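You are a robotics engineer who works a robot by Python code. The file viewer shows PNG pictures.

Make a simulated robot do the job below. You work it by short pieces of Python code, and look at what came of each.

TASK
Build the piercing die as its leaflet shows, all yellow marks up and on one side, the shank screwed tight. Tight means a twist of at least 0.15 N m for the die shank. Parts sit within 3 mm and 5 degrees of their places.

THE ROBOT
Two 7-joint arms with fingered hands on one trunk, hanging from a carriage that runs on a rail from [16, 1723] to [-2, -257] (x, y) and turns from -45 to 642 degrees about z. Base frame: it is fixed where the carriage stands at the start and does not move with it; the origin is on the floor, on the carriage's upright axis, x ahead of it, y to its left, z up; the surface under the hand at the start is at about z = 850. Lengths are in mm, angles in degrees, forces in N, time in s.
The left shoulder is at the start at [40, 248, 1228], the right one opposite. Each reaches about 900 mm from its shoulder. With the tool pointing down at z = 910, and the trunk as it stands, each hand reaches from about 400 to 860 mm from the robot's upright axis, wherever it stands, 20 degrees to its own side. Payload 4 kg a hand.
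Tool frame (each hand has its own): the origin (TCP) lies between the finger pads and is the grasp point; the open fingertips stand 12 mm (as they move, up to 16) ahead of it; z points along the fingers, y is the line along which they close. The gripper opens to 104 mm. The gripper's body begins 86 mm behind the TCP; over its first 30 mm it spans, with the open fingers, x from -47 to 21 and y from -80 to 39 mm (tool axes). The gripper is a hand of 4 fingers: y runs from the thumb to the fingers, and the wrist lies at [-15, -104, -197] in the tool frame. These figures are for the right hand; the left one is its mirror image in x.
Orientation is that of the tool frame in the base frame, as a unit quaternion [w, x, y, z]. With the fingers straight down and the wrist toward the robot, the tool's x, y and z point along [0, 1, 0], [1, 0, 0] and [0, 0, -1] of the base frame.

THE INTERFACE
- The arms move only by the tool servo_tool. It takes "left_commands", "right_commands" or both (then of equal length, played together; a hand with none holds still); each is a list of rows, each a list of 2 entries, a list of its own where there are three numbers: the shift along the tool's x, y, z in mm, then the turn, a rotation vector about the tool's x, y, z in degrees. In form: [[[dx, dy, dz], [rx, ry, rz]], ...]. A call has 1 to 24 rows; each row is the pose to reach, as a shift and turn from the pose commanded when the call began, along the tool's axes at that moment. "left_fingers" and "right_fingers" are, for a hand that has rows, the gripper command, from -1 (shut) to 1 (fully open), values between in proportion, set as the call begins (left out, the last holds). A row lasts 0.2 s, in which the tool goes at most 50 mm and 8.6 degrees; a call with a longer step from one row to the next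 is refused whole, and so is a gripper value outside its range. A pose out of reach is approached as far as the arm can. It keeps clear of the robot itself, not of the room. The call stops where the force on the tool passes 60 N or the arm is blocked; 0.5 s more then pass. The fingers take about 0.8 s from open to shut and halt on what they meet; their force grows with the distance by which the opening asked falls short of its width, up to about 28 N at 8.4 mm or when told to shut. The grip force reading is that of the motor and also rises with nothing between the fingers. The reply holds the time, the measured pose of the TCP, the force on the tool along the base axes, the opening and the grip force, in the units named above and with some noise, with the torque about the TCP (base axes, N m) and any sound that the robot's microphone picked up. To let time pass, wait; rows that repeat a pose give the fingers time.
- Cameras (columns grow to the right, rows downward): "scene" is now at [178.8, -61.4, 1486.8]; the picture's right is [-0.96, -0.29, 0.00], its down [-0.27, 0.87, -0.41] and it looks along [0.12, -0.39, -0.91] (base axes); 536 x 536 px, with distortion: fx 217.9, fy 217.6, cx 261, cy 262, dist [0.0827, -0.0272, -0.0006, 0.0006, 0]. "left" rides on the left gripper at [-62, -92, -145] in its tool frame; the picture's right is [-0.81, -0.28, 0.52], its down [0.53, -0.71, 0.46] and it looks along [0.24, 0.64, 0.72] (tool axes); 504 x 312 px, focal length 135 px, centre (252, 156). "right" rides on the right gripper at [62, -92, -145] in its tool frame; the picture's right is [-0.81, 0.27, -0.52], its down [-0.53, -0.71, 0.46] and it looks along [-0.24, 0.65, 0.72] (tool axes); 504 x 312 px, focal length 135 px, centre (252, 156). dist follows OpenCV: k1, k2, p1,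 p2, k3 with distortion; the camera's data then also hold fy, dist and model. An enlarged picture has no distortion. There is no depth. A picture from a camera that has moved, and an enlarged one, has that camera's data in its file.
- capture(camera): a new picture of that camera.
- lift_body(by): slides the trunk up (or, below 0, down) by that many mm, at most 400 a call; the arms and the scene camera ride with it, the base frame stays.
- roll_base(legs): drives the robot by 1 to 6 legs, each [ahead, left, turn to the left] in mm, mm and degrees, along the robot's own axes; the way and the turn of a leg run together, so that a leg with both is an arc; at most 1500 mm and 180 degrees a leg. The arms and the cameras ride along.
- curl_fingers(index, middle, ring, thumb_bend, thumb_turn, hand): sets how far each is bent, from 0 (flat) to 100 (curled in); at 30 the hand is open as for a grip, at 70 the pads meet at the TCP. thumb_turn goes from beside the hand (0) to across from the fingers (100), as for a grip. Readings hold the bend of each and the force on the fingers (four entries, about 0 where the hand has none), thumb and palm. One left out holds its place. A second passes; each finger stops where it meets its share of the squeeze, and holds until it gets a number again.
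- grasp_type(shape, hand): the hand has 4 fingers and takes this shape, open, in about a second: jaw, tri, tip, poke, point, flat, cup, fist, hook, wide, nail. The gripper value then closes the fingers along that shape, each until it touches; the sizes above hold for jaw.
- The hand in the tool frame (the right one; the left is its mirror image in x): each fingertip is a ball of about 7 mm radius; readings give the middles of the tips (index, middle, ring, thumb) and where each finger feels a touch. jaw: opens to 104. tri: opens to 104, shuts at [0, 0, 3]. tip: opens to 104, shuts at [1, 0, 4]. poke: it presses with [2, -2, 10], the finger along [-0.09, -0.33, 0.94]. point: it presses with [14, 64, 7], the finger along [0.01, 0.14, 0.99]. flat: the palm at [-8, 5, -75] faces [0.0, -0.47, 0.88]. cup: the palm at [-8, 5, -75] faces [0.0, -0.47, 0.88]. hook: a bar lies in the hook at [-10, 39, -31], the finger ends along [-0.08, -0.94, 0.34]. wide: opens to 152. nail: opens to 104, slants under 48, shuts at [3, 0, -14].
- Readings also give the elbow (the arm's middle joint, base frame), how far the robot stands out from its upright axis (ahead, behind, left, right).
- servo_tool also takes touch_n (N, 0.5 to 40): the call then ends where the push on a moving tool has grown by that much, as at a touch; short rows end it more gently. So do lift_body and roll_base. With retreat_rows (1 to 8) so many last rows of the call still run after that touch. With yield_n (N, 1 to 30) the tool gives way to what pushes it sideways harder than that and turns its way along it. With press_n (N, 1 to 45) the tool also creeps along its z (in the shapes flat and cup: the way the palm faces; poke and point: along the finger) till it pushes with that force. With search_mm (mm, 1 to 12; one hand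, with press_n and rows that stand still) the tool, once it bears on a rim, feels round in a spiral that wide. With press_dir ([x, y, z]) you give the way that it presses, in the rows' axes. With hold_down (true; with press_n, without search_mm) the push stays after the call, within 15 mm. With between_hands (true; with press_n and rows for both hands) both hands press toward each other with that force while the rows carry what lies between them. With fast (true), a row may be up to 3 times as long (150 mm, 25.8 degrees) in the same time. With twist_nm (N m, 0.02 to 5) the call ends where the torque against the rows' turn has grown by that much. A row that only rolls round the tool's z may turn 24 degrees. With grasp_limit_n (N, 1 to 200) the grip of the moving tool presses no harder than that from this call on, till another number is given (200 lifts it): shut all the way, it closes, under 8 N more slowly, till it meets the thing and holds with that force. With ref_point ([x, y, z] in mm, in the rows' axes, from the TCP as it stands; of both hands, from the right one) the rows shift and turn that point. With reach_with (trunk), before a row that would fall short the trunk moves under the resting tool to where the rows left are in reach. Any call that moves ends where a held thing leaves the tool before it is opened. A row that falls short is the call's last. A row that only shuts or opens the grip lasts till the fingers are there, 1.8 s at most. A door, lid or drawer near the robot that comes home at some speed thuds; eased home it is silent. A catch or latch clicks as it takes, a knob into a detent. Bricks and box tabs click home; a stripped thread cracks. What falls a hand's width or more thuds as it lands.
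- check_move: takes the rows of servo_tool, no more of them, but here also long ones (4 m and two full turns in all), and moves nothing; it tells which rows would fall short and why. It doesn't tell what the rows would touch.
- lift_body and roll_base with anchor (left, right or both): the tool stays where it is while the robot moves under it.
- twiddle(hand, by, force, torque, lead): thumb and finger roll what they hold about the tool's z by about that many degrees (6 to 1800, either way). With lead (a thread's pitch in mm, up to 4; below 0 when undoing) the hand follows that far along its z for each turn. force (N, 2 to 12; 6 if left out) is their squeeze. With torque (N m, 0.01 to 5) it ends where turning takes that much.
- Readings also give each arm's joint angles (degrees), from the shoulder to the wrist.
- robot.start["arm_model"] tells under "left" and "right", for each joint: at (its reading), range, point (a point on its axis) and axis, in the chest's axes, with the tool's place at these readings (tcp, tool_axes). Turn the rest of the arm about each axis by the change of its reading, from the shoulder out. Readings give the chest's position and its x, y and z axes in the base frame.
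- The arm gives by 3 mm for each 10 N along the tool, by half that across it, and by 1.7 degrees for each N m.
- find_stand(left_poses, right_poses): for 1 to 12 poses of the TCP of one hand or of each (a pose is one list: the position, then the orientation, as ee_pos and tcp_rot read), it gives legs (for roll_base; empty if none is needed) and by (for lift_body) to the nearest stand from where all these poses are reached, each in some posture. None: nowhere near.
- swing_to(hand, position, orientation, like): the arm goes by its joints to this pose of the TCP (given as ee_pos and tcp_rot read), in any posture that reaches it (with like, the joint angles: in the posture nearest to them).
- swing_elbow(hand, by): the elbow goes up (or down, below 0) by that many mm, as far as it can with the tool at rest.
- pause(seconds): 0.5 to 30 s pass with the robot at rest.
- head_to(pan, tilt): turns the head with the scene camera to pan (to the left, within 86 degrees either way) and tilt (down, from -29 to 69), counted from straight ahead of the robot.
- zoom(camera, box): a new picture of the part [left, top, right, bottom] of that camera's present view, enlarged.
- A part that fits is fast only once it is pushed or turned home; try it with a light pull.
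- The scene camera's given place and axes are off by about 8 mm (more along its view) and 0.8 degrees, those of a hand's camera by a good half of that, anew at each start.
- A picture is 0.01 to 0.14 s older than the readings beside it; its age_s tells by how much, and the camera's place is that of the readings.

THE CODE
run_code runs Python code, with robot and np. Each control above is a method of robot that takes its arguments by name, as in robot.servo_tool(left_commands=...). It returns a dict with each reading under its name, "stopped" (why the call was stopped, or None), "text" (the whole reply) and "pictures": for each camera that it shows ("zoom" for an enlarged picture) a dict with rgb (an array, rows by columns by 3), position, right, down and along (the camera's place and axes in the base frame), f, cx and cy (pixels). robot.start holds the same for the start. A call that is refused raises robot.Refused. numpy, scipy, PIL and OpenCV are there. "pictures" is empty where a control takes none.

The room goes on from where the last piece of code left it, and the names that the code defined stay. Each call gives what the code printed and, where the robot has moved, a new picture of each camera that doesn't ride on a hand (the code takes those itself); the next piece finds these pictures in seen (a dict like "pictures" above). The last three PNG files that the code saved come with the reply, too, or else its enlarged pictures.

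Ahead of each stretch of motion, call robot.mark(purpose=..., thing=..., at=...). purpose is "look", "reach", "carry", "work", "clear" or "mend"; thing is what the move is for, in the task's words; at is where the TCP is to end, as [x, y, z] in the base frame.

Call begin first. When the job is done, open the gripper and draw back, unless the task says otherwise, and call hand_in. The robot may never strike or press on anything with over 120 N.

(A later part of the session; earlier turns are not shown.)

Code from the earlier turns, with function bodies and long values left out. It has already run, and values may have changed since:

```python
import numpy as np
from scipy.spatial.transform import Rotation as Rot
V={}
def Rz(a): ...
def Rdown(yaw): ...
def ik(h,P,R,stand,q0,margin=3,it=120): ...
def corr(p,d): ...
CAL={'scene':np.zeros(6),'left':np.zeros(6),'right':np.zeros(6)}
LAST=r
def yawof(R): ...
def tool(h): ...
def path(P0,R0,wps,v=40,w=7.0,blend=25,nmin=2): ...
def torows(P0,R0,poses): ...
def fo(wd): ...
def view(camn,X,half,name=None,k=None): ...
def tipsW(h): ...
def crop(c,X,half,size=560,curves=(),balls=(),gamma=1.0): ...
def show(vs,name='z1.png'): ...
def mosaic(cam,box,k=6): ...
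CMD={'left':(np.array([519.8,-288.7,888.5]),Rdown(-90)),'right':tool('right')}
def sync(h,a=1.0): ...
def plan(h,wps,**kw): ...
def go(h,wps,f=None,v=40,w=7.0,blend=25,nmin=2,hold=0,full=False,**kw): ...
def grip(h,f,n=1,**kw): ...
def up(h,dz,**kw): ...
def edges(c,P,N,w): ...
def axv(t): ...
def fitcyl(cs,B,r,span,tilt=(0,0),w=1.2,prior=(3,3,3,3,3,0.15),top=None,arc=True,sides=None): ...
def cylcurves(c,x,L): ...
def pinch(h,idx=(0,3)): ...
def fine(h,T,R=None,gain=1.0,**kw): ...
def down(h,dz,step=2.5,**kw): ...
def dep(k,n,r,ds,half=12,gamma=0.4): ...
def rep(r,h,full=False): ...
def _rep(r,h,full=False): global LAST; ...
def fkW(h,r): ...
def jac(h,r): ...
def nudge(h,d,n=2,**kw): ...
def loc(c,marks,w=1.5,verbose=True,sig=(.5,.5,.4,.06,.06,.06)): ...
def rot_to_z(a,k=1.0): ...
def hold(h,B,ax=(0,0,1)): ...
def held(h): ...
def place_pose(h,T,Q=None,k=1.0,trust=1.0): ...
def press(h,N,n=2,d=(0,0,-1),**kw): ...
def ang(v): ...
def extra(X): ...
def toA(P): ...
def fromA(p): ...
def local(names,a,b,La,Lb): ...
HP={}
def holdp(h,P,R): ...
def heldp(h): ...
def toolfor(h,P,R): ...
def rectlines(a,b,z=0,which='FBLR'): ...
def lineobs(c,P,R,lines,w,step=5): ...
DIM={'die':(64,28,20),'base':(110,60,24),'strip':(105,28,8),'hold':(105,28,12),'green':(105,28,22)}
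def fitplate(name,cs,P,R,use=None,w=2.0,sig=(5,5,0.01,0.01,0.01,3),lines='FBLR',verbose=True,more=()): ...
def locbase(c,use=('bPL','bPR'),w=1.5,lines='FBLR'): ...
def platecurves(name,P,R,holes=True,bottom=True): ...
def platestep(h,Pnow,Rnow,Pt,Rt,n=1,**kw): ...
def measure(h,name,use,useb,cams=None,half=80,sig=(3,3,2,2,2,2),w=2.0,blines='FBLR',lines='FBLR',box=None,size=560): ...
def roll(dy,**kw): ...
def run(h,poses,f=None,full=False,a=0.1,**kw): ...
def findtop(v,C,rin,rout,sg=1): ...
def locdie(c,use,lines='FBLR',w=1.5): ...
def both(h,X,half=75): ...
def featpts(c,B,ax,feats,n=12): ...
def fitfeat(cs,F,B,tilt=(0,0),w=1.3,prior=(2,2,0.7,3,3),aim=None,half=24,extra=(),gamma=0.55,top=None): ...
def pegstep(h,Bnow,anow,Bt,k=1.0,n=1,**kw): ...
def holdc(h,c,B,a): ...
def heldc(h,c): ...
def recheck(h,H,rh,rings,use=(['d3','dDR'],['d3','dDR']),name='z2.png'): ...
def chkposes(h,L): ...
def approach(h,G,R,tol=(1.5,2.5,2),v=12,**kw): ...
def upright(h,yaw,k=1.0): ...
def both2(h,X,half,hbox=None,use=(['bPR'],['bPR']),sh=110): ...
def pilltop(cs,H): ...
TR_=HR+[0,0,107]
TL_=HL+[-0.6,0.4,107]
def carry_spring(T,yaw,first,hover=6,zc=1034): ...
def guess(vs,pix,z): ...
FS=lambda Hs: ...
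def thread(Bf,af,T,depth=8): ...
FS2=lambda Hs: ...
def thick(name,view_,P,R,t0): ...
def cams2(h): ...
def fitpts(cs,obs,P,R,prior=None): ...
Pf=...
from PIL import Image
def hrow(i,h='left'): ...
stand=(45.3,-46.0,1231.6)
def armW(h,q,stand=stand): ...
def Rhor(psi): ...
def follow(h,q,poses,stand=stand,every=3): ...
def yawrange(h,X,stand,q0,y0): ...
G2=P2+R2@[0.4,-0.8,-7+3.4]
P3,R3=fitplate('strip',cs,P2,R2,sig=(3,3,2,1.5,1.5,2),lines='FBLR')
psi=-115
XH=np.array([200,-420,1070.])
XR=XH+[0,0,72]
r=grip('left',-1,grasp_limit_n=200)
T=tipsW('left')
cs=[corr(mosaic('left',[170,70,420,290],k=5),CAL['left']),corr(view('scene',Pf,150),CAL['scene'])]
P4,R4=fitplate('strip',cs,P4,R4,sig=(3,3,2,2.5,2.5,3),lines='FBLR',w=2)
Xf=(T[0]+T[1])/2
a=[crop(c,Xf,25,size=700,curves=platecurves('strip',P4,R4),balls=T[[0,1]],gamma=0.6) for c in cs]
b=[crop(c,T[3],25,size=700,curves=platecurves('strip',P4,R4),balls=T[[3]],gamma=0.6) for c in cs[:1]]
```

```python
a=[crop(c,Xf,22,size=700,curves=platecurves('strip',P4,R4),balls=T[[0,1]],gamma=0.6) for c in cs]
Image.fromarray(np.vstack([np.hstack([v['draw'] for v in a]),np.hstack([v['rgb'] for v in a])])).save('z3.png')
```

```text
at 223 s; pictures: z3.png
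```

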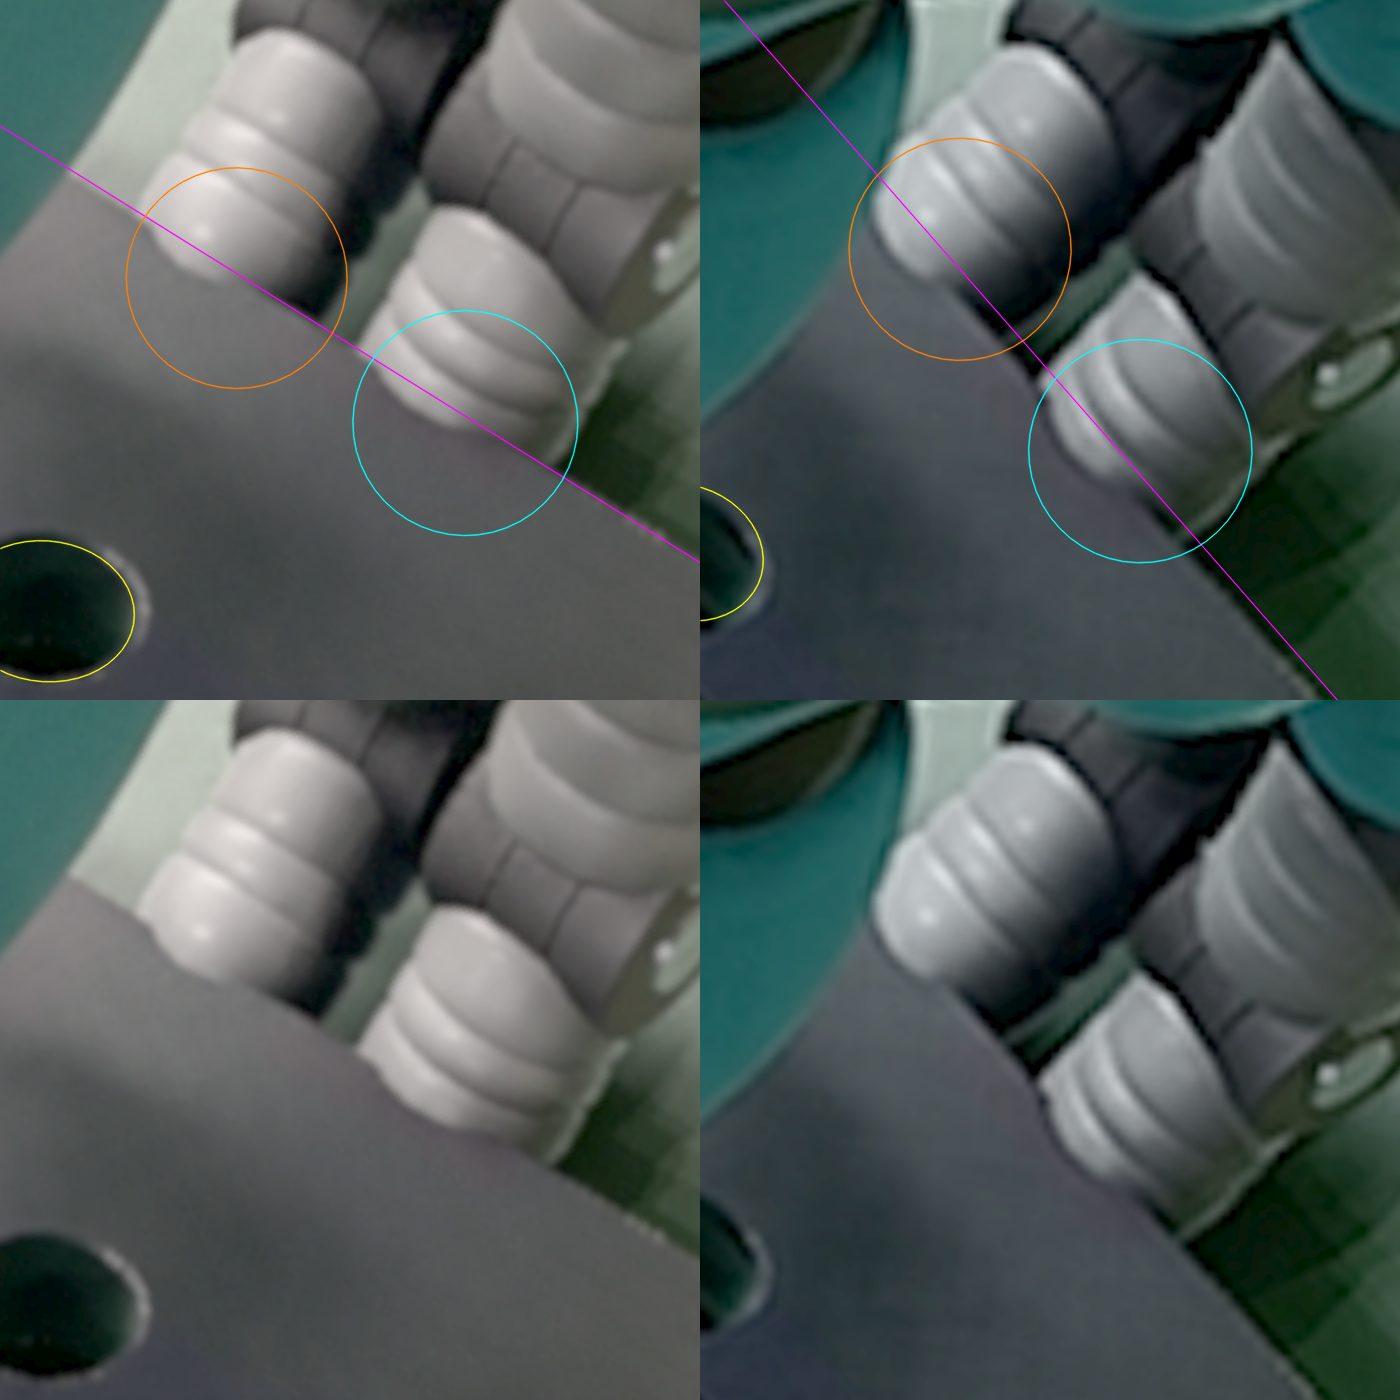

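```python
holdp('left',P4,R4);print(HP['left'])
def Rp_(th,yaw): return Rdown(yaw)@Rot.from_euler('y',-th,degrees=True).as_matrix()
print(np.abs(Rp_(90,psi+90)-Rhor(psi)).max())
def corners(P,R,name='strip'):
    a,b,t=DIM[name];return P+np.array([[i*a,j*b,-k*t] for i in(1,-1) for j in (1,-1) for k in (0,1)])@R.T
def segd(p,a,b):
    t=np.clip((p-a)@(b-a)/((b-a)@(b-a)),0,1);return np.linalg.norm(p-a-t*(b-a))
Pc,Rc=CMD['left']
wps=[(Pc+[0,-8,28],Rc),(np.array([245,-345,1012.]),Rp_(58,-80)),(XH,Rhor(psi))]
poses=path(Pc,Rc,wps,v=40,w=8.0,blend=18)
q=LAST['left_joint angles'];pp=Pc;Rr=Rc
for P,R in poses:
    k=corners(P+R@HP['left'][0],R@HP['left'][1]);q,e=ik('left',P,R,stand,q);a=armW('left',q)
    body=[P+R@np.array(v) for v in [(47,-80,-86),(47,39,-86),(-21,-80,-86),(-62,-92,-145),(15,-104,-197)]]
    print(P.round(),'step %.0f %.1f'%(np.linalg.norm(P-pp),np.degrees(Rot.from_matrix(Rr.T@R).magnitude())),'low',k[k[:,2].argmin()].round(),'top %.0f'%k[:,2].max(),'maxy %.0f'%k[:,1].max(),'gz %.2f'%(-R[2,2]),
      'body-pillar',[int(min(np.linalg.norm(b-t) for t in (TL_,TR_))) for b in body],'fore',[int(segd(t,a[3],a[5])) for t in (TL_,TR_)]);pp=P;Rr=R
r=robot.check_move(left_commands=torows(Pc,Rc,poses));print(r['text'])
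```

```text
(array([ 1.22, -1.86, -2.66]), array([[ 1.  , -0.01, -0.  ],
       [-0.01, -1.  ,  0.02],
       [-0.  , -0.02, -1.  ]]))
2.220446049250313e-16
[ 279. -261.  885.] step 14 0.0 low [ 378. -303.  862.] top 903 maxy -211 gz 0.95 body-pillar [66, 179, 74, 84, 148] fore [117, 166]
[ 278. -269.  905.] step 22 3.3 low [ 376. -309.  878.] top 928 maxy -222 gz 0.95 body-pillar [72, 181, 84, 107, 160] fore [128, 185]
[ 274. -279.  919.] step 17 7.7 low [ 371. -314.  882.] top 951 maxy -237 gz 0.95 body-pillar [73, 182, 95, 126, 160] fore [131, 199]
[ 269. -289.  932.] step 17 7.7 low [ 364. -319.  886.] top 975 maxy -252 gz 0.93 body-pillar [75, 184, 105, 143, 158] fore [132, 210]
[ 265. -298.  946.] step 17 7.7 low [ 356. -324.  890.] top 998 maxy -266 gz 0.89 body-pillar [77, 187, 115, 158, 156] fore [132, 219]
[ 261. -308.  960.] step 17 7.7 low [ 346. -331.  894.] top 1021 maxy -275 gz 0.84 body-pillar [80, 190, 124, 170, 153] fore [130, 225]
[ 257. -318.  973.] step 17 7.7 low [ 335. -338.  899.] top 1043 maxy -282 gz 0.78 body-pillar [84, 193, 131, 180, 148] fore [127, 227]
[ 253. -327.  987.] step 17 7.7 low [ 323. -345.  905.] top 1064 maxy -289 gz 0.70 body-pillar [89, 196, 138, 182, 142] fore [122, 227]
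[ 248. -337. 1001.] step 17 7.7 low [ 310. -354.  911.] top 1085 maxy -297 gz 0.61 body-pillar [96, 199, 144, 183, 135] fore [115, 225]
[ 244. -347. 1013.] step 16 7.5 low [ 297. -362.  918.] top 1103 maxy -306 gz 0.52 body-pillar [104, 201, 146, 183, 125] fore [107, 217]
[ 239. -356. 1020.] step 13 7.6 low [ 271. -316.  922.] top 1114 maxy -314 gz 0.46 body-pillar [114, 200, 142, 185, 114] fore [100, 199]
[ 233. -365. 1027.] step 13 7.7 low [ 256. -327.  926.] top 1124 maxy -323 gz 0.40 body-pillar [116, 199, 139, 182, 108] fore [95, 177]
[ 228. -374. 1035.] step 13 7.7 low [ 240. -338.  931.] top 1134 maxy -333 gz 0.34 body-pillar [108, 199, 138, 174, 108] fore [95, 153]
[ 222. -383. 1042.] step 13 7.7 low [ 225. -351.  936.] top 1144 maxy -345 gz 0.27 body-pillar [105, 199, 140, 167, 116] fore [104, 127]
[ 217. -392. 1049.] step 13 7.7 low [ 210. -365.  942.] top 1152 maxy -358 gz 0.20 body-pillar [108, 202, 146, 163, 107] fore [121, 100]
[ 211. -402. 1056.] step 13 7.7 low [ 196. -380.  948.] top 1160 maxy -372 gz 0.13 body-pillar [117, 207, 155, 162, 87] fore [146, 74]
[ 206. -411. 1063.] step 13 7.7 low [ 182. -396.  956.] top 1167 maxy -388 gz 0.06 body-pillar [133, 204, 167, 165, 76] fore [176, 58]
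[ 202. -417. 1068.] step 9 5.6 low [ 173. -408.  962.] top 1172 maxy -400 gz 0.02 body-pillar [147, 203, 178, 170, 77] fore [199, 60]
[ 200. -420. 1070.] step 4 2.1 low [ 220. -438.  964.] top 1174 maxy -404 gz 0.00 body-pillar [153, 202, 182, 172, 80] fore [208, 64]
every row is in reach
left fingertips at the last pose, as now bent (base frame): [[226.0, -436.0, 1079.0], [226.0, -435.0, 1062.0], [220.0, -360.0, 1045.0], [168.0, -408.0, 1070.0]]
at 223 s; pictures: scene
```

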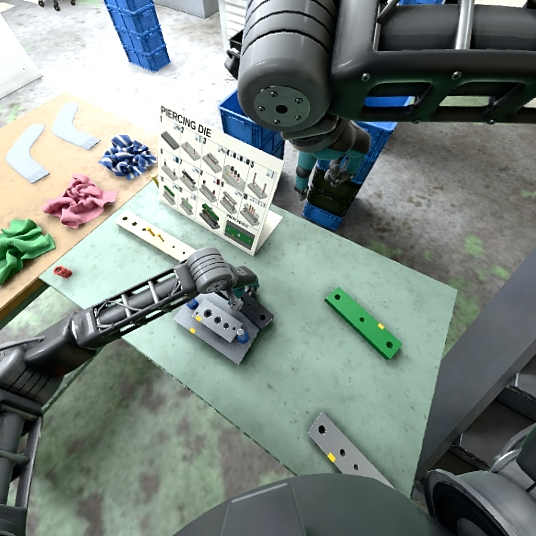

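```python
def run2(pl,pr,fl=None,fr=None,check=False,**kw):
    n=max(len(pl),len(pr));pl=list(pl)+[pl[-1]]*(n-len(pl));pr=list(pr)+[pr[-1]]*(n-len(pr))
    arg=dict(left_commands=torows(*CMD['left'],pl),right_commands=torows(*CMD['right'],pr))
    if check: print(robot.check_move(**arg)['text']);return
    if fl is not None: arg['left_fingers']=float(fl)
    if fr is not None: arg['right_fingers']=float(fr)
    r=robot.servo_tool(**arg,**kw);rep(r,'left',True);_rep(r,'right',True)
    for h,p in (('left',pl),('right',pr)):
        CMD[h]=(np.array(p[-1][0],float),p[-1][1]);e=tool(h)[0]-CMD[h][0];print('   err',h,e)
        if r['stopped'] or np.linalg.norm(e)>6: sync(h);print('   resync',h)
    return r
XH=np.array([200,-420,1125.]);XR=XH+[0,0,72]
wps=[(Pc+[0,-8,28],Rc),(np.array([245,-345,1035.]),Rp_(58,-80)),(XH,Rhor(psi))]
poses=path(Pc,Rc,wps,v=40,w=8.3,blend=18)
q=LAST['left_joint angles'];pp=Pc;Rr=Rc
for P,R in poses:
    k=corners(P+R@HP['left'][0],R@HP['left'][1]);q,e=ik('left',P,R,stand,q);a=armW('left',q)
    body=[P+R@np.array(v) for v in [(47,-80,-86),(47,39,-86),(-21,-80,-86),(-62,-92,-145),(15,-104,-197)]]
    print(P.round(),'step %.0f %.1f'%(np.linalg.norm(P-pp),np.degrees(Rot.from_matrix(Rr.T@R).magnitude())),'top',k[k[:,2].argmax()].round(),'gz %.2f'%(-R[2,2]),
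      'body-pillar',[int(min(np.linalg.norm(b-t) for t in (TL_,TR_))) for b in body],'fore',[int(segd(t,a[3],a[5])) for t in (TL_,TR_)]);pp=P;Rr=R
pr=path(*CMD['right'],[(XR+[0,0,62],Rdown(psi))],v=10)
run2(poses,pr,check=True)
chkposes('right',[(XR+[0,0,62],psi),(XR,psi)]+[(XR,psi+a) for a in range(30,181,30)]+[(XR+[0,0,62],psi+180)])
```

```text
[ 279. -261.  885.] step 14 0.0 top [ 184. -215.  904.] gz 0.95 body-pillar [67, 179, 74, 84, 148] fore [117, 167]
[ 277. -270.  907.] step 24 3.7 top [ 182. -226.  930.] gz 0.95 body-pillar [72, 181, 85, 109, 162] fore [130, 186]
[ 273. -280.  924.] step 21 8.2 top [ 178. -241.  958.] gz 0.95 body-pillar [75, 183, 98, 131, 164] fore [134, 203]
[ 269. -290.  942.] step 21 8.2 top [ 176. -256.  986.] gz 0.92 body-pillar [78, 185, 111, 151, 165] fore [138, 217]
[ 264. -301.  959.] step 21 8.2 top [ 175. -271. 1013.] gz 0.88 body-pillar [82, 189, 123, 169, 165] fore [140, 227]
[ 260. -311.  977.] step 21 8.2 top [ 176. -285. 1040.] gz 0.82 body-pillar [87, 192, 134, 185, 164] fore [140, 233]
[ 255. -321.  994.] step 21 8.2 top [ 179. -298. 1067.] gz 0.75 body-pillar [93, 197, 144, 194, 161] fore [138, 237]
[ 251. -331. 1012.] step 21 8.2 top [ 182. -310. 1093.] gz 0.66 body-pillar [100, 201, 153, 199, 157] fore [135, 236]
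[ 246. -342. 1029.] step 21 8.2 top [ 187. -322. 1117.] gz 0.56 body-pillar [109, 206, 160, 202, 151] fore [129, 233]
[ 241. -352. 1043.] step 18 7.9 top [ 200. -388. 1135.] gz 0.49 body-pillar [119, 207, 162, 206, 144] fore [124, 221]
[ 235. -361. 1055.] step 16 8.2 top [ 204. -398. 1150.] gz 0.43 body-pillar [131, 207, 161, 211, 139] fore [121, 203]
[ 229. -371. 1066.] step 16 8.2 top [ 209. -406. 1165.] gz 0.36 body-pillar [124, 208, 163, 207, 139] fore [120, 182]
[ 223. -381. 1078.] step 16 8.2 top [ 213. -413. 1180.] gz 0.29 body-pillar [121, 210, 168, 204, 146] fore [124, 159]
[ 218. -391. 1090.] step 16 8.2 top [ 217. -419. 1193.] gz 0.21 body-pillar [125, 214, 176, 203, 146] fore [135, 134]
[ 212. -400. 1102.] step 16 8.2 top [ 220. -424. 1206.] gz 0.14 body-pillar [136, 219, 187, 205, 132] fore [156, 110]
[ 206. -410. 1113.] step 16 8.2 top [ 223. -427. 1218.] gz 0.07 body-pillar [153, 220, 202, 211, 126] fore [185, 94]
[ 202. -417. 1122.] step 12 6.0 top [ 225. -429. 1226.] gz 0.02 body-pillar [169, 219, 214, 218, 128] fore [209, 93]
[ 200. -420. 1125.] step 4 2.2 top [ 175. -405. 1229.] gz 0.00 body-pillar [175, 219, 219, 221, 131] fore [219, 95]
right hand would fall short: row 6, 7, 8, 9, 10, 11, 12, 13, 14, 18 (row 6: joint 2, 6 at its end (1 is at the shoulder); short by 8.0 mm and 0.0 degrees; another posture of the arm reaches the last pose; with reach_with the robot looks for a place from which the rows are in reach)
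left fingertips at the last pose, as now bent (base frame): [[226.0, -436.0, 1134.0], [226.0, -434.0, 1117.0], [220.0, -360.0, 1100.0], [168.0, -407.0, 1125.0]]
right fingertips at the last pose, as now bent (base frame): [[193.0, -454.0, 1256.0], [177.0, -446.0, 1256.0], [179.0, -404.0, 1315.0], [213.0, -391.0, 1257.0]]
right hand would fall short: row 1, 8, 9 (row 1: joint 2, 6 at its end (1 is at the shoulder); short by 10.0 mm and 0.0 degrees; another posture of the arm reaches the last pose; with reach_with the robot looks for a place from which the rows are in reach)
right fingertips at the last pose, as now bent (base frame): [[204.0, -388.0, 1256.0], [220.0, -396.0, 1256.0], [218.0, -438.0, 1315.0], [185.0, -451.0, 1257.0]]
at 223 s; pictures: scene
```

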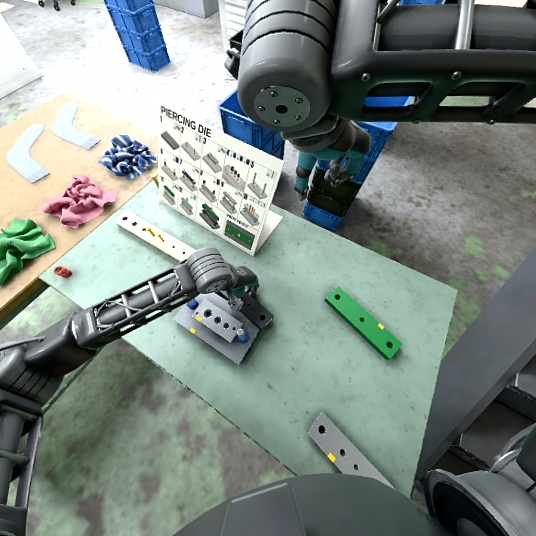

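```python
wps=[(Pc+[0,-8,28],Rc),(np.array([222,-380,1060.]),Rp_(74,-66))]
poses=path(Pc,Rc,wps,v=40,w=8.3,blend=18)
q=LAST['left_joint angles'];pp=Pc;Rr=Rc;ok=True
for P,R in poses:
    k=corners(P+R@HP['left'][0],R@HP['left'][1]);q,e=ik('left',P,R,stand,q);a=armW('left',q)
    body=[P+R@np.array(v) for v in [(47,-80,-86),(47,39,-86),(-21,-80,-86),(-62,-92,-145),(15,-104,-197)]]
    fo_=[int(segd(t,a[3],a[5])) for t in (TL_,TR_)]
    print(P.round(),'step %.0f %.1f'%(np.linalg.norm(P-pp),np.degrees(Rot.from_matrix(Rr.T@R).magnitude())),'low',k[k[:,2].argmin()].round(),'top %.0f'%k[:,2].max(),'gz %.2f'%(-R[2,2]),
      'body-pillar',[int(min(np.linalg.norm(b-t) for t in (TL_,TR_))) for b in body],'fore',fo_);pp=P;Rr=R
    ok&=min(fo_)>105
t=robot.check_move(left_commands=torows(Pc,Rc,poses))['text'];print(t)
if ok and 'every row' in t:
    robot.mark(purpose='mend',thing='stripper plate: lift and turn it upright for the flip',at=[222,-380,1060])
    r=run('left',poses,full=True)
    Ph,Rh=heldp('left');T=tipsW('left')
    cs=[corr(mosaic('left',[130,30,470,312],k=4),CAL['left']),corr(view('scene',Ph,140),CAL['scene'])]
    P5,R5=fitplate('strip',cs,Ph,Rh,sig=(3,3,3,3,3,3),lines='FBLR',w=3)
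    print('tips in plate frame',(T[[0,1,3]]-P5)@R5)
    show([crop(c,Ph,120,size=900,curves=platecurves('strip',P5,R5),balls=T[[0,1,3]],gamma=0.7) for c in cs])
```

```text
[ 279. -261.  885.] step 14 0.0 low [ 378. -303.  863.] top 904 gz 0.95 body-pillar [66, 179, 74, 84, 148] fore [117, 167]
[ 277. -270.  906.] step 23 3.5 low [ 376. -309.  879.] top 929 gz 0.95 body-pillar [73, 181, 84, 107, 161] fore [129, 185]
[ 272. -281.  921.] step 20 8.1 low [ 369. -314.  885.] top 954 gz 0.95 body-pillar [75, 183, 95, 127, 162] fore [132, 199]
[ 266. -292.  937.] step 20 8.1 low [ 361. -320.  890.] top 979 gz 0.93 body-pillar [79, 186, 105, 145, 162] fore [134, 209]
[ 261. -303.  952.] step 20 8.1 low [ 352. -327.  896.] top 1004 gz 0.89 body-pillar [83, 189, 115, 160, 161] fore [135, 217]
[ 255. -314.  968.] step 20 8.1 low [ 341. -334.  902.] top 1028 gz 0.84 body-pillar [88, 193, 124, 173, 158] fore [133, 221]
[ 250. -325.  983.] step 20 8.1 low [ 328. -341.  908.] top 1053 gz 0.77 body-pillar [94, 196, 132, 184, 154] fore [131, 222]
[ 244. -336.  998.] step 20 8.1 low [ 315. -350.  916.] top 1076 gz 0.69 body-pillar [102, 200, 140, 193, 149] fore [126, 220]
[ 239. -347. 1014.] step 20 8.1 low [ 300. -360.  924.] top 1099 gz 0.60 body-pillar [112, 204, 147, 199, 142] fore [120, 215]
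[ 233. -358. 1029.] step 20 8.1 low [ 285. -370.  933.] top 1121 gz 0.50 body-pillar [124, 209, 153, 203, 135] fore [113, 206]
[ 228. -369. 1045.] step 20 8.1 low [ 269. -382.  944.] top 1141 gz 0.39 body-pillar [130, 215, 160, 206, 129] fore [106, 195]
[ 224. -377. 1056.] step 14 5.9 low [ 257. -391.  952.] top 1156 gz 0.31 body-pillar [129, 219, 165, 208, 125] fore [101, 185]
[ 222. -380. 1060.] step 5 2.2 low [ 252. -394.  956.] top 1161 gz 0.28 body-pillar [129, 221, 167, 208, 124] fore [99, 181]
every row is in reach
left fingertips at the last pose, as now bent (base frame): [[229.0, -410.0, 1068.0], [233.0, -407.0, 1052.0], [280.0, -347.0, 1053.0], [205.0, -349.0, 1059.0]]
at 223 s; pictures: scene
```

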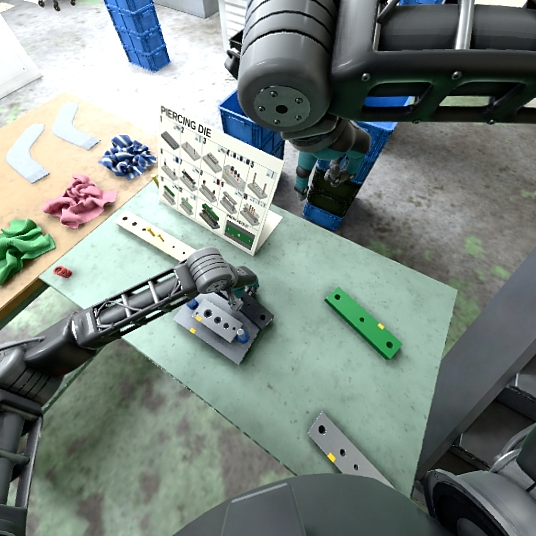

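```python
wps=[(Pc+[0,-8,28],Rc),(np.array([208,-378,1068.]),Rp_(74,-62))]
poses=path(Pc,Rc,wps,v=40,w=8.3,blend=18)
q=LAST['left_joint angles'];mn=999
for P,R in poses:
    q,e=ik('left',P,R,stand,q);a=armW('left',q);mn=min(mn,*[segd(t,a[3],a[5]) for t in (TL_,TR_)])
t=robot.check_move(left_commands=torows(Pc,Rc,poses))['text'];print(mn,t)
if mn>105 and 'every row' in t:
    robot.mark(purpose='mend',thing='stripper plate: lift and turn it upright for the flip',at=[208,-378,1068])
    r=run('left',poses,full=True)
    Ph,Rh=heldp('left');T=tipsW('left')
    cs=[corr(mosaic('left',[130,30,470,312],k=4),CAL['left']),corr(view('scene',Ph,140),CAL['scene'])]
    P5,R5=fitplate('strip',cs,Ph,Rh,sig=(3,3,3,3,3,3),lines='FBLR',w=3)
    print('tips in plate frame',(T[[0,1,3]]-P5)@R5)
    show([crop(c,Ph,120,size=900,curves=platecurves('strip',P5,R5),balls=T[[0,1,3]],gamma=0.7) for c in cs])
```

```text
111.96690905006798 every row is in reach
left fingertips at the last pose, as now bent (base frame): [[217.0, -407.0, 1076.0], [221.0, -404.0, 1060.0], [263.0, -341.0, 1061.0], [189.0, -348.0, 1067.0]]
t225.6 left [ 208.5 -376.3 1068.9] yaw -61.9 tilt [-48.59 -25.93] F [-0.9, -0.3, -8.9] T [0.0, -0.04, -0.05] w 42.9 g 27.4 ff [14.0, 13.5, 0.1, 0.1, 27.4, 0.0] | stop: None
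   > left_touch: [[-9.2, 26.4, 4.3], [9.0, 26.7, 4.0], -, [-0.6, -30.1, 2.9]]
   tips [[-8.8, 31.0, 4.1], [9.2, 30.1, 4.3], [25.4, -5.1, -64.7], [-0.1, -34.6, 3.0]] q [31.7, 21.6, -48.5, 114.2, 53.5, -38.7, 69.2] chest [-1.0, 45.1, 1231.7]
   err [0.5 1.7 0.9]
strip [ 208.16 -375.59 1066.63] A [ -88.61 -207.25  189.52] yaw 26.99 tilt [49.35 24.77] used [] holeres 0.00 edges [49, 97] med 0.12
tips in plate frame [[-10.7  -31.95  -2.83]
 [  7.29 -30.91  -2.89]
 [ -2.54  33.72  -3.24]]
at 226 s; pictures: scene, z1.png
```

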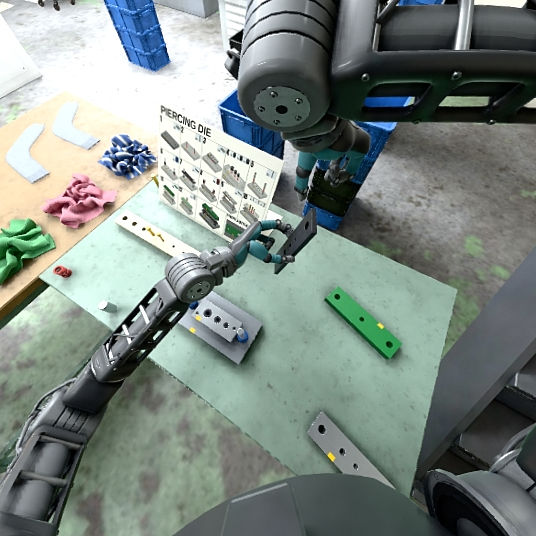

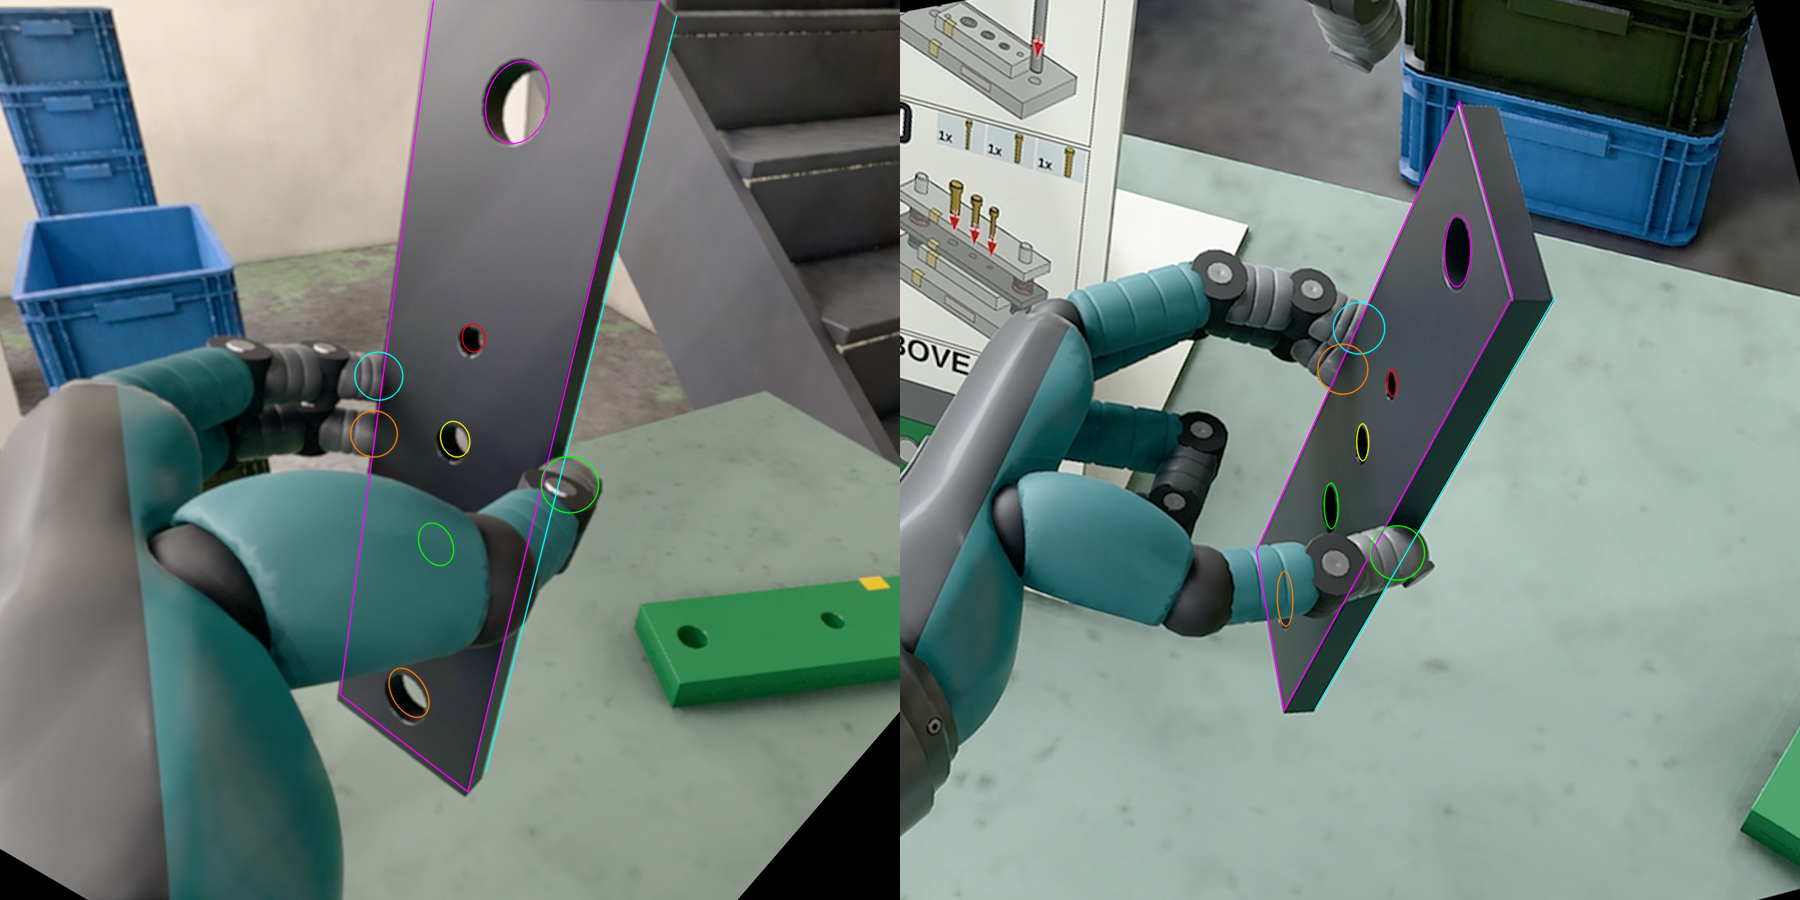

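```python
def inhand(h,name='strip',box=None,w=2.5,upd=False,keep=None,sig=(3,3,3,3,3,3)):
    Ph,Rh=heldp(h)
    c=corr(mosaic(h,box or ([130,30,470,312] if h=='left' else [34,30,374,312]),k=4),CAL[h])
    if keep: V[keep]=(c,tool(h))
    P,R=fitplate(name,[c],Ph,Rh,sig=sig,lines='FBLR',w=w,verbose=False)
    Pt,Rt=tool(h);print('t',LAST['time'],'in hand',Rt.T@(P-Pt),'rot',np.degrees(Rot.from_matrix(Rt.T@R@HP[h][1].T).as_rotvec()))
    if upd: holdp(h,P,R)
    return c,P,R
holdp('left',P5,R5);print(HP['left'])
inhand('left',keep='ih0')
def liftb(dz,**kw):
    old={h:tool(h) for h in CMD}
    r=robot.lift_body(by=float(dz),**kw);rep(r,'left',True)
    for h in CMD:
        P,R=tool(h);CMD[h]=(CMD[h][0]+[0,0,(P-old[h][0])[2]],CMD[h][1])
    return r
robot.mark(purpose='mend',thing='stripper plate: bring it upright to the right hand',at=[200,-420,1130])
r=liftb(60);print(CMD['left'][0],CMD['right'][0])
XH=np.array([200,-420,1130.]);XR=XH+[0,0,72]
Rt_=Rhor(psi)@np.diag([1,-1,-1.])   # plate frame when upright
Pl,Rl=toolfor('left',XH+Rt_[:,2]*5,Rt_);print(Pl,np.degrees(Rot.from_matrix(Rl@Rhor(psi).T).as_rotvec()))
r=go('left',[(Pl,Rl)],w=8,full=True)
c,P6,R6=inhand('left',keep='ih1')
Ph,Rh=heldp('left');top=Ph+Rh@[-105,0,-5]
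cs=[c,corr(view('scene',Ph,140),CAL['scene']),corr(view('right',top,90),CAL['right'])]
P6,R6=fitplate('strip',cs,Ph,Rh,sig=(3,3,3,3,3,3),lines='FBLR',w=3)
TR2=tipsW('right');print('right tips in plate frame',(TR2[[0,1,3]]-P6)@R6)
show([crop(c,top,100,size=600,curves=platecurves('strip',P6,R6),balls=TR2[[0,1,3]],gamma=0.7) for c in cs])
```

```text
(array([ 2.19, -0.79,  0.6 ]), array([[ 1.  ,  0.01,  0.01],
       [ 0.01, -1.  ,  0.02],
       [ 0.01, -0.02, -1.  ]]))
t 225.6 in hand [ 2.19 -1.22 -1.03] rot [-0.5   0.47 -0.23]
t226.9 left [ 208.2 -374.4 1127.5] yaw -61.9 tilt [-48.55 -25.92] F [-0.4, 0.8, -8.4] T [0.02, -0.05, 0.0] w 42.9 g 27.8 ff [13.9, 13.0, 0.1, 0.0, 26.6, 0.1] | stop: None
   > left_touch: [[-7.6, 27.2, 4.1], [9.3, 26.0, 2.5], -, [-0.6, -29.6, 2.2]]
   tips [[-8.6, 30.9, 3.7], [8.6, 29.7, 3.6], [25.4, -5.1, -64.7], [-1.0, -34.2, 3.6]] q [31.7, 21.7, -48.5, 114.1, 53.7, -38.6, 68.9] chest [-0.4, 45.5, 1293.6]
[ 208.  -378.  1126.6] [ 199.94 -420.15 1270.33]
[ 203.08 -415.26 1132.19] [0.67 0.21 1.38]
t228.9 left [ 202.2 -412.7 1134.8] yaw -23.5 tilt [-22.89 -52.52] F [-0.4, 0.9, -9.4] T [0.06, -0.05, 0.01] w 42.9 g 28.2 ff [13.3, 14.7, 0.0, 0.0, 28.2, 0.1] | stop: None
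   > left_touch: [[-8.1, 25.8, 3.6], [9.4, 25.9, 3.2], -, [0.6, -30.5, 3.0]]
   tips [[-7.9, 30.0, 4.1], [8.8, 30.5, 3.2], [25.4, -5.1, -64.7], [1.0, -33.8, 3.4]] q [-1.4, -8.8, -43.6, 114.9, -25.6, -31.8, 105.0] chest [0.7, 45.0, 1291.1]
   err [-0.88  2.56  2.61]
t 228.9 in hand [0.64 3.27 7.77] rot [-6.    3.85 -0.16]
strip [ 201.44 -412.38 1131.45] A [ -94.96 -244.11  254.34] yaw 72.09 tilt [24.11 51.9 ] used ['lstPL', 'lst2', 'rst3'] holeres 0.45 edges [66, 64, 80] med 0.14
right tips in plate frame [[-137.44  -10.27  -33.94]
 [-136.81    8.83  -34.35]
 [-135.01   -1.32   30.73]]
at 229 s; pictures: scene, z1.png
```

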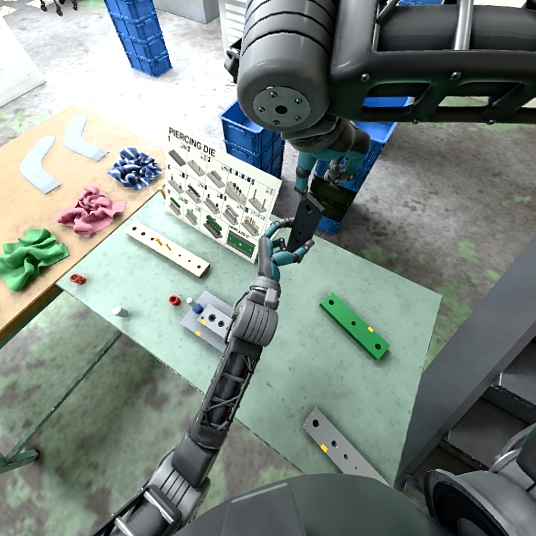

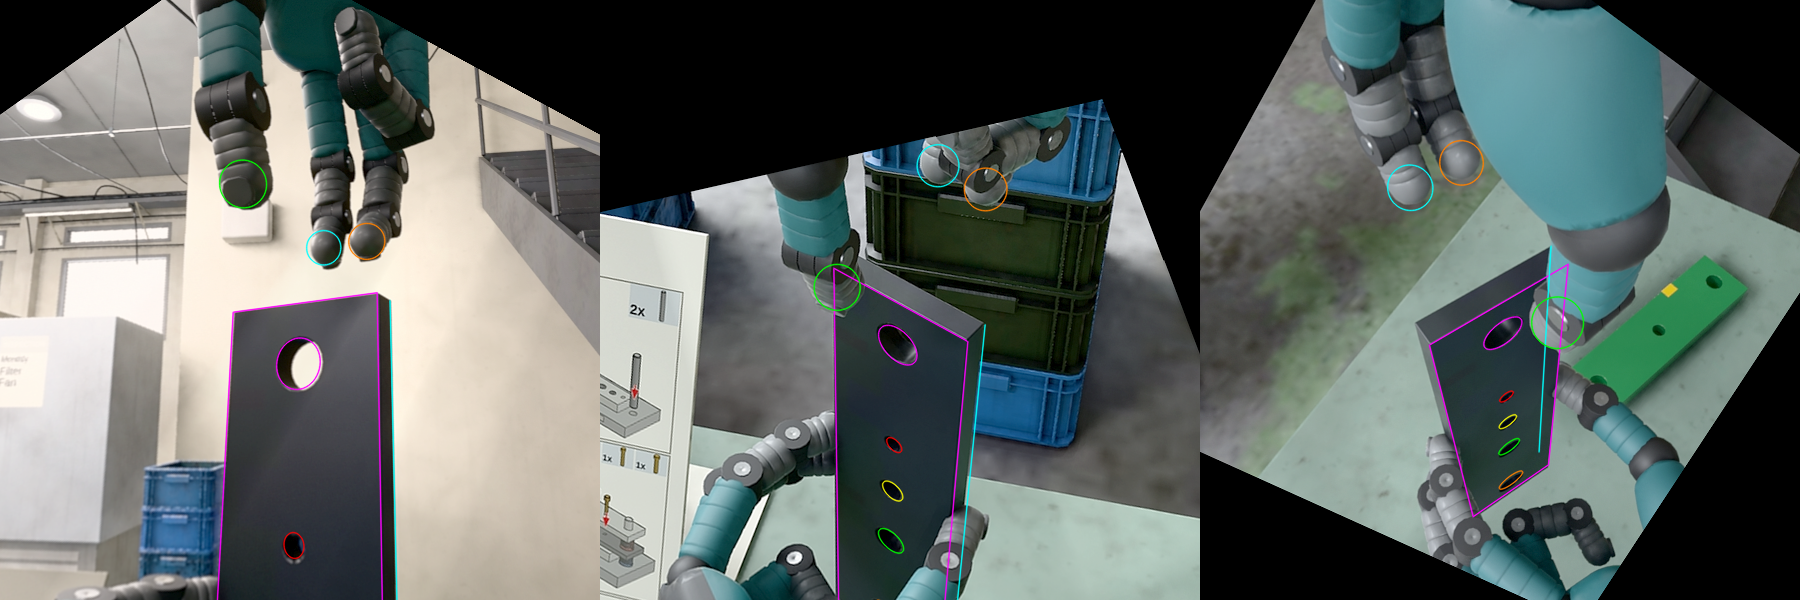

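```python
Pt,Rt=tool('left');print('in left hand',Rt.T@(P6-Pt));print('plate x',R6[:,0],'normal heading',ang(R6[:,2]))
holdp('left',P6,R6)
Rr_=np.c_[np.cross(-R6[:,2],R6[:,0]),-R6[:,2],R6[:,0]];print(yawof(Rr_),Rr_[:,2])
GR_=P6+R6@[-72.5,0,-5];print(GR_)
chkposes('right',[(GR_,Rr_)]+[(GR_,Rz(a)@Rr_) for a in range(30,181,30)]+[(GR_+[0,0,60],Rz(180)@Rr_)])
robot.mark(purpose='mend',thing='stripper plate: right hand takes its top end',at=[float(v) for v in GR_])
r=go('right',[(GR_+[0,0,45],Rr_),(GR_,Rr_)],f=fo(30),v=14,touch_n=5,full=True,blend=10)
Ph,Rh=heldp('left');top=Ph+Rh@[-75,0,-5]
cs=[corr(mosaic('left',[130,30,470,312],k=4),CAL['left']),corr(view('scene',Ph,140),CAL['scene']),corr(view('right',top,90),CAL['right'])]
P7,R7=fitplate('strip',cs,Ph,Rh,sig=(3,3,3,3,3,3),lines='FBLR',w=2.5)
TR2=tipsW('right');print('right tips in plate frame',(TR2[[0,1,3]]-P7)@R7)
print('left tips in plate frame',(tipsW('left')[[0,1,3]]-P7)@R7)
show([crop(c,top,70,size=600,curves=platecurves('strip',P7,R7),balls=TR2[[0,1,3]],gamma=0.7) for c in cs])
```

```text
in left hand [ 3.36 -0.78  0.05]
plate x [ 0.02  0.05 -1.  ] normal heading 65.07872968840087
-114.92127031159913 [ 0.02  0.05 -1.  ]
[ 198.21 -420.26 1203.63]
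right hand would fall short: row 7, 8 (row 7: joint 2, 6 at its end (1 is at the shoulder); short by 2.0 mm and 164.0 degrees; another posture of the arm reaches the last pose; with reach_with the robot looks for a place from which the rows are in reach)
right fingertips at the last pose, as now bent (base frame): [[202.0, -390.0, 1258.0], [218.0, -397.0, 1258.0], [217.0, -436.0, 1319.0], [183.0, -452.0, 1262.0]]
t232.0 right [ 196.7 -422.2 1204.9] yaw -114.7 tilt [0.68 2.55] F [-0.2, -0.2, 2.0] T [0.03, -0.01, 0.02] w 31.5 g 0.1 ff [0.0, 0.1, 1.6, 0.0, 0.1, 0.0] | stop: None
   > left_touch: [[-7.8, 25.7, 4.9], [9.5, 25.3, 3.1], -, [0.2, -29.8, 3.1]]
   > right_touch: [-, -, [-26.9, 1.4, -30.2], -]
   tips [[8.6, 21.8, 3.1], [-8.7, 21.8, 4.3], [-25.5, -7.3, -54.3], [0.6, -22.5, 1.7]] q [-48.4, 146.1, 62.4, 112.2, 97.3, -102.1, 135.3] chest [0.8, 45.0, 1291.0]
   err [-1.51 -1.94  1.27]
strip [ 201.55 -411.14 1132.05] A [ -94.86 -242.87  254.94] yaw 81.82 tilt [23.98 51.93] used ['lstPL', 'lst2', 'lst3', 'sst3', 'rst3'] holeres 0.52 edges [58, 81, 76] med 0.16
right tips in plate frame [[-70.7   -7.63 -29.6 ]
 [-69.34   9.66 -29.63]
 [-71.43   0.41  14.71]]
left tips in plate frame [[-10.74 -31.15  -3.68]
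 [  5.98 -31.73  -3.56]
 [ -2.88  32.41  -4.28]]
at 232 s; pictures: scene, z1.png
```

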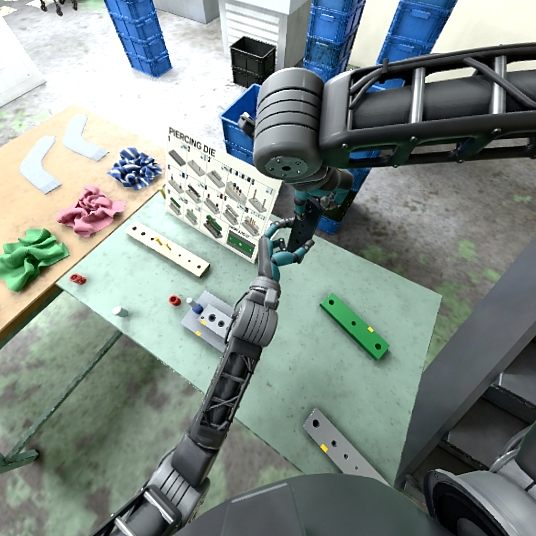

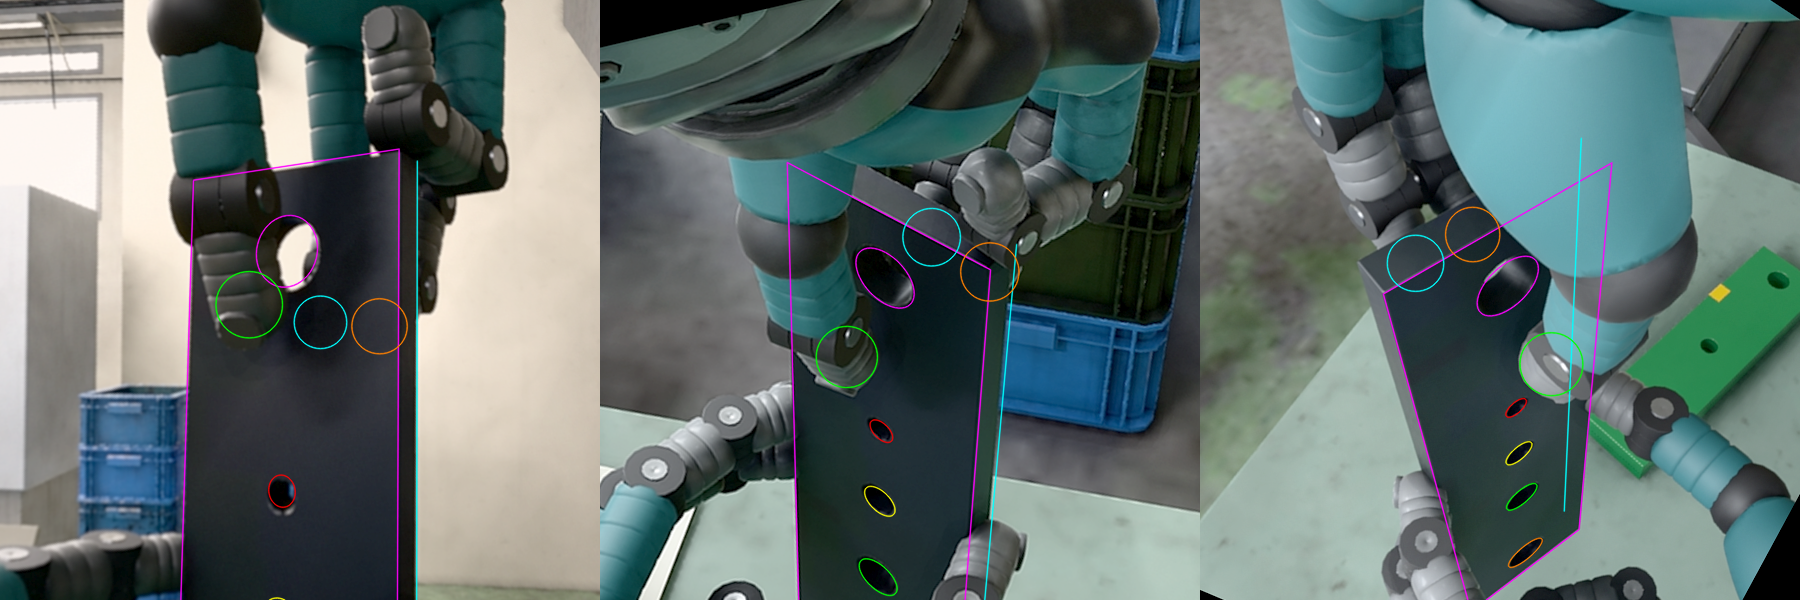

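```python
r=grip('right',-1,grasp_limit_n=200)
print(r['left_wrist_force'],r['left_torque'],r['left_finger forces'])
Ph,Rh=heldp('left');top=Ph+Rh@[-75,0,-5]
cs=[corr(mosaic('left',[130,30,470,312],k=4),CAL['left']),corr(view('scene',Ph,140),CAL['scene']),corr(view('right',top,90),CAL['right'])]
P7,R7=fitplate('strip',cs,Ph,Rh,sig=(3,3,3,3,3,3),lines='FBLR',w=2.5)
TR2=tipsW('right');print('right tips in plate frame',(TR2[[0,1,3]]-P7)@R7)
print('left tips in plate frame',(tipsW('left')[[0,1,3]]-P7)@R7)
holdp('right',P7,R7);print(HP['right'])
show([crop(c,top,60,size=600,curves=platecurves('strip',P7,R7),balls=TR2[[0,1,3]],gamma=0.7) for c in cs])
sp=np.minimum(1,np.minimum(np.arange(14)+0.7,14-np.arange(14)-0.4)/2.5);aa=np.cumsum(sp)/sp.sum()*180;print(np.diff(np.r_[0,aa]))
print(robot.check_move(right_commands=[[[0,0,0],[0,0,-float(a)]] for a in aa]+[[[0,0,-60],[0,0,-180]]])['text'])
```

```text
t233.9 right [ 196.6 -422.6 1205.7] yaw -114.9 tilt [0.65 2.44] F [-0.9, 0.5, 0.2] T [0.0, 0.03, -0.03] w 1.7 g 27.4 ff [14.6, 13.3, 0.0, 0.0, 27.8, 0.0] | stop: None
   > left_touch: [[-8.0, 25.8, 3.9], [10.4, 25.6, 3.1], -, [1.1, -30.4, 3.1]]
   > right_touch: [[10.2, 3.6, 3.8], [-7.1, 3.2, 3.8], -, [0.8, -6.5, 2.7]]
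   tips [[10.4, 6.3, 3.9], [-7.9, 7.0, 3.6], [-25.4, -6.7, -61.7], [0.4, -11.7, 3.2]] q [-48.5, 146.1, 62.4, 112.2, 97.2, -102.1, 135.3] chest [0.8, 45.0, 1291.0]
   err [-1.46 -2.14  1.95]
[0.1, -0.2, -7.6] [0.07, -0.02, 0.02] [14.0, 14.3, 0.0, 0.0, 27.8, 0.1]
strip [ 201.85 -411.58 1132.15] A [ -94.56 -243.3   255.04] yaw 75.36 tilt [23.8  51.96] used [] holeres 0.00 edges [65, 85, 79] med 0.15
right tips in plate frame [[-70.54  -9.34 -13.45]
 [-70.77   8.96 -14.06]
 [-70.7    0.58   4.61]]
left tips in plate frame [[-11.25 -30.8   -3.19]
 [  6.22 -32.19  -4.23]
 [ -2.91  33.52  -3.55]]
(array([ 0.68, -9.  , 74.01]), array([[-0.  , -1.  , -0.  ],
       [-0.03,  0.  , -1.  ],
       [ 1.  , -0.  , -0.03]]))
[ 4.26 10.34 15.2  15.2  15.2  15.2  15.2  15.2  15.2  15.2  15.2  15.2   9.73  3.65]
every row is in reach
right fingertips at the last pose, as now bent (base frame): [[190.0, -414.0, 1260.0], [206.0, -422.0, 1260.0], [214.0, -445.0, 1325.0], [190.0, -435.0, 1260.0]]
at 234 s; pictures: scene, z1.png
```

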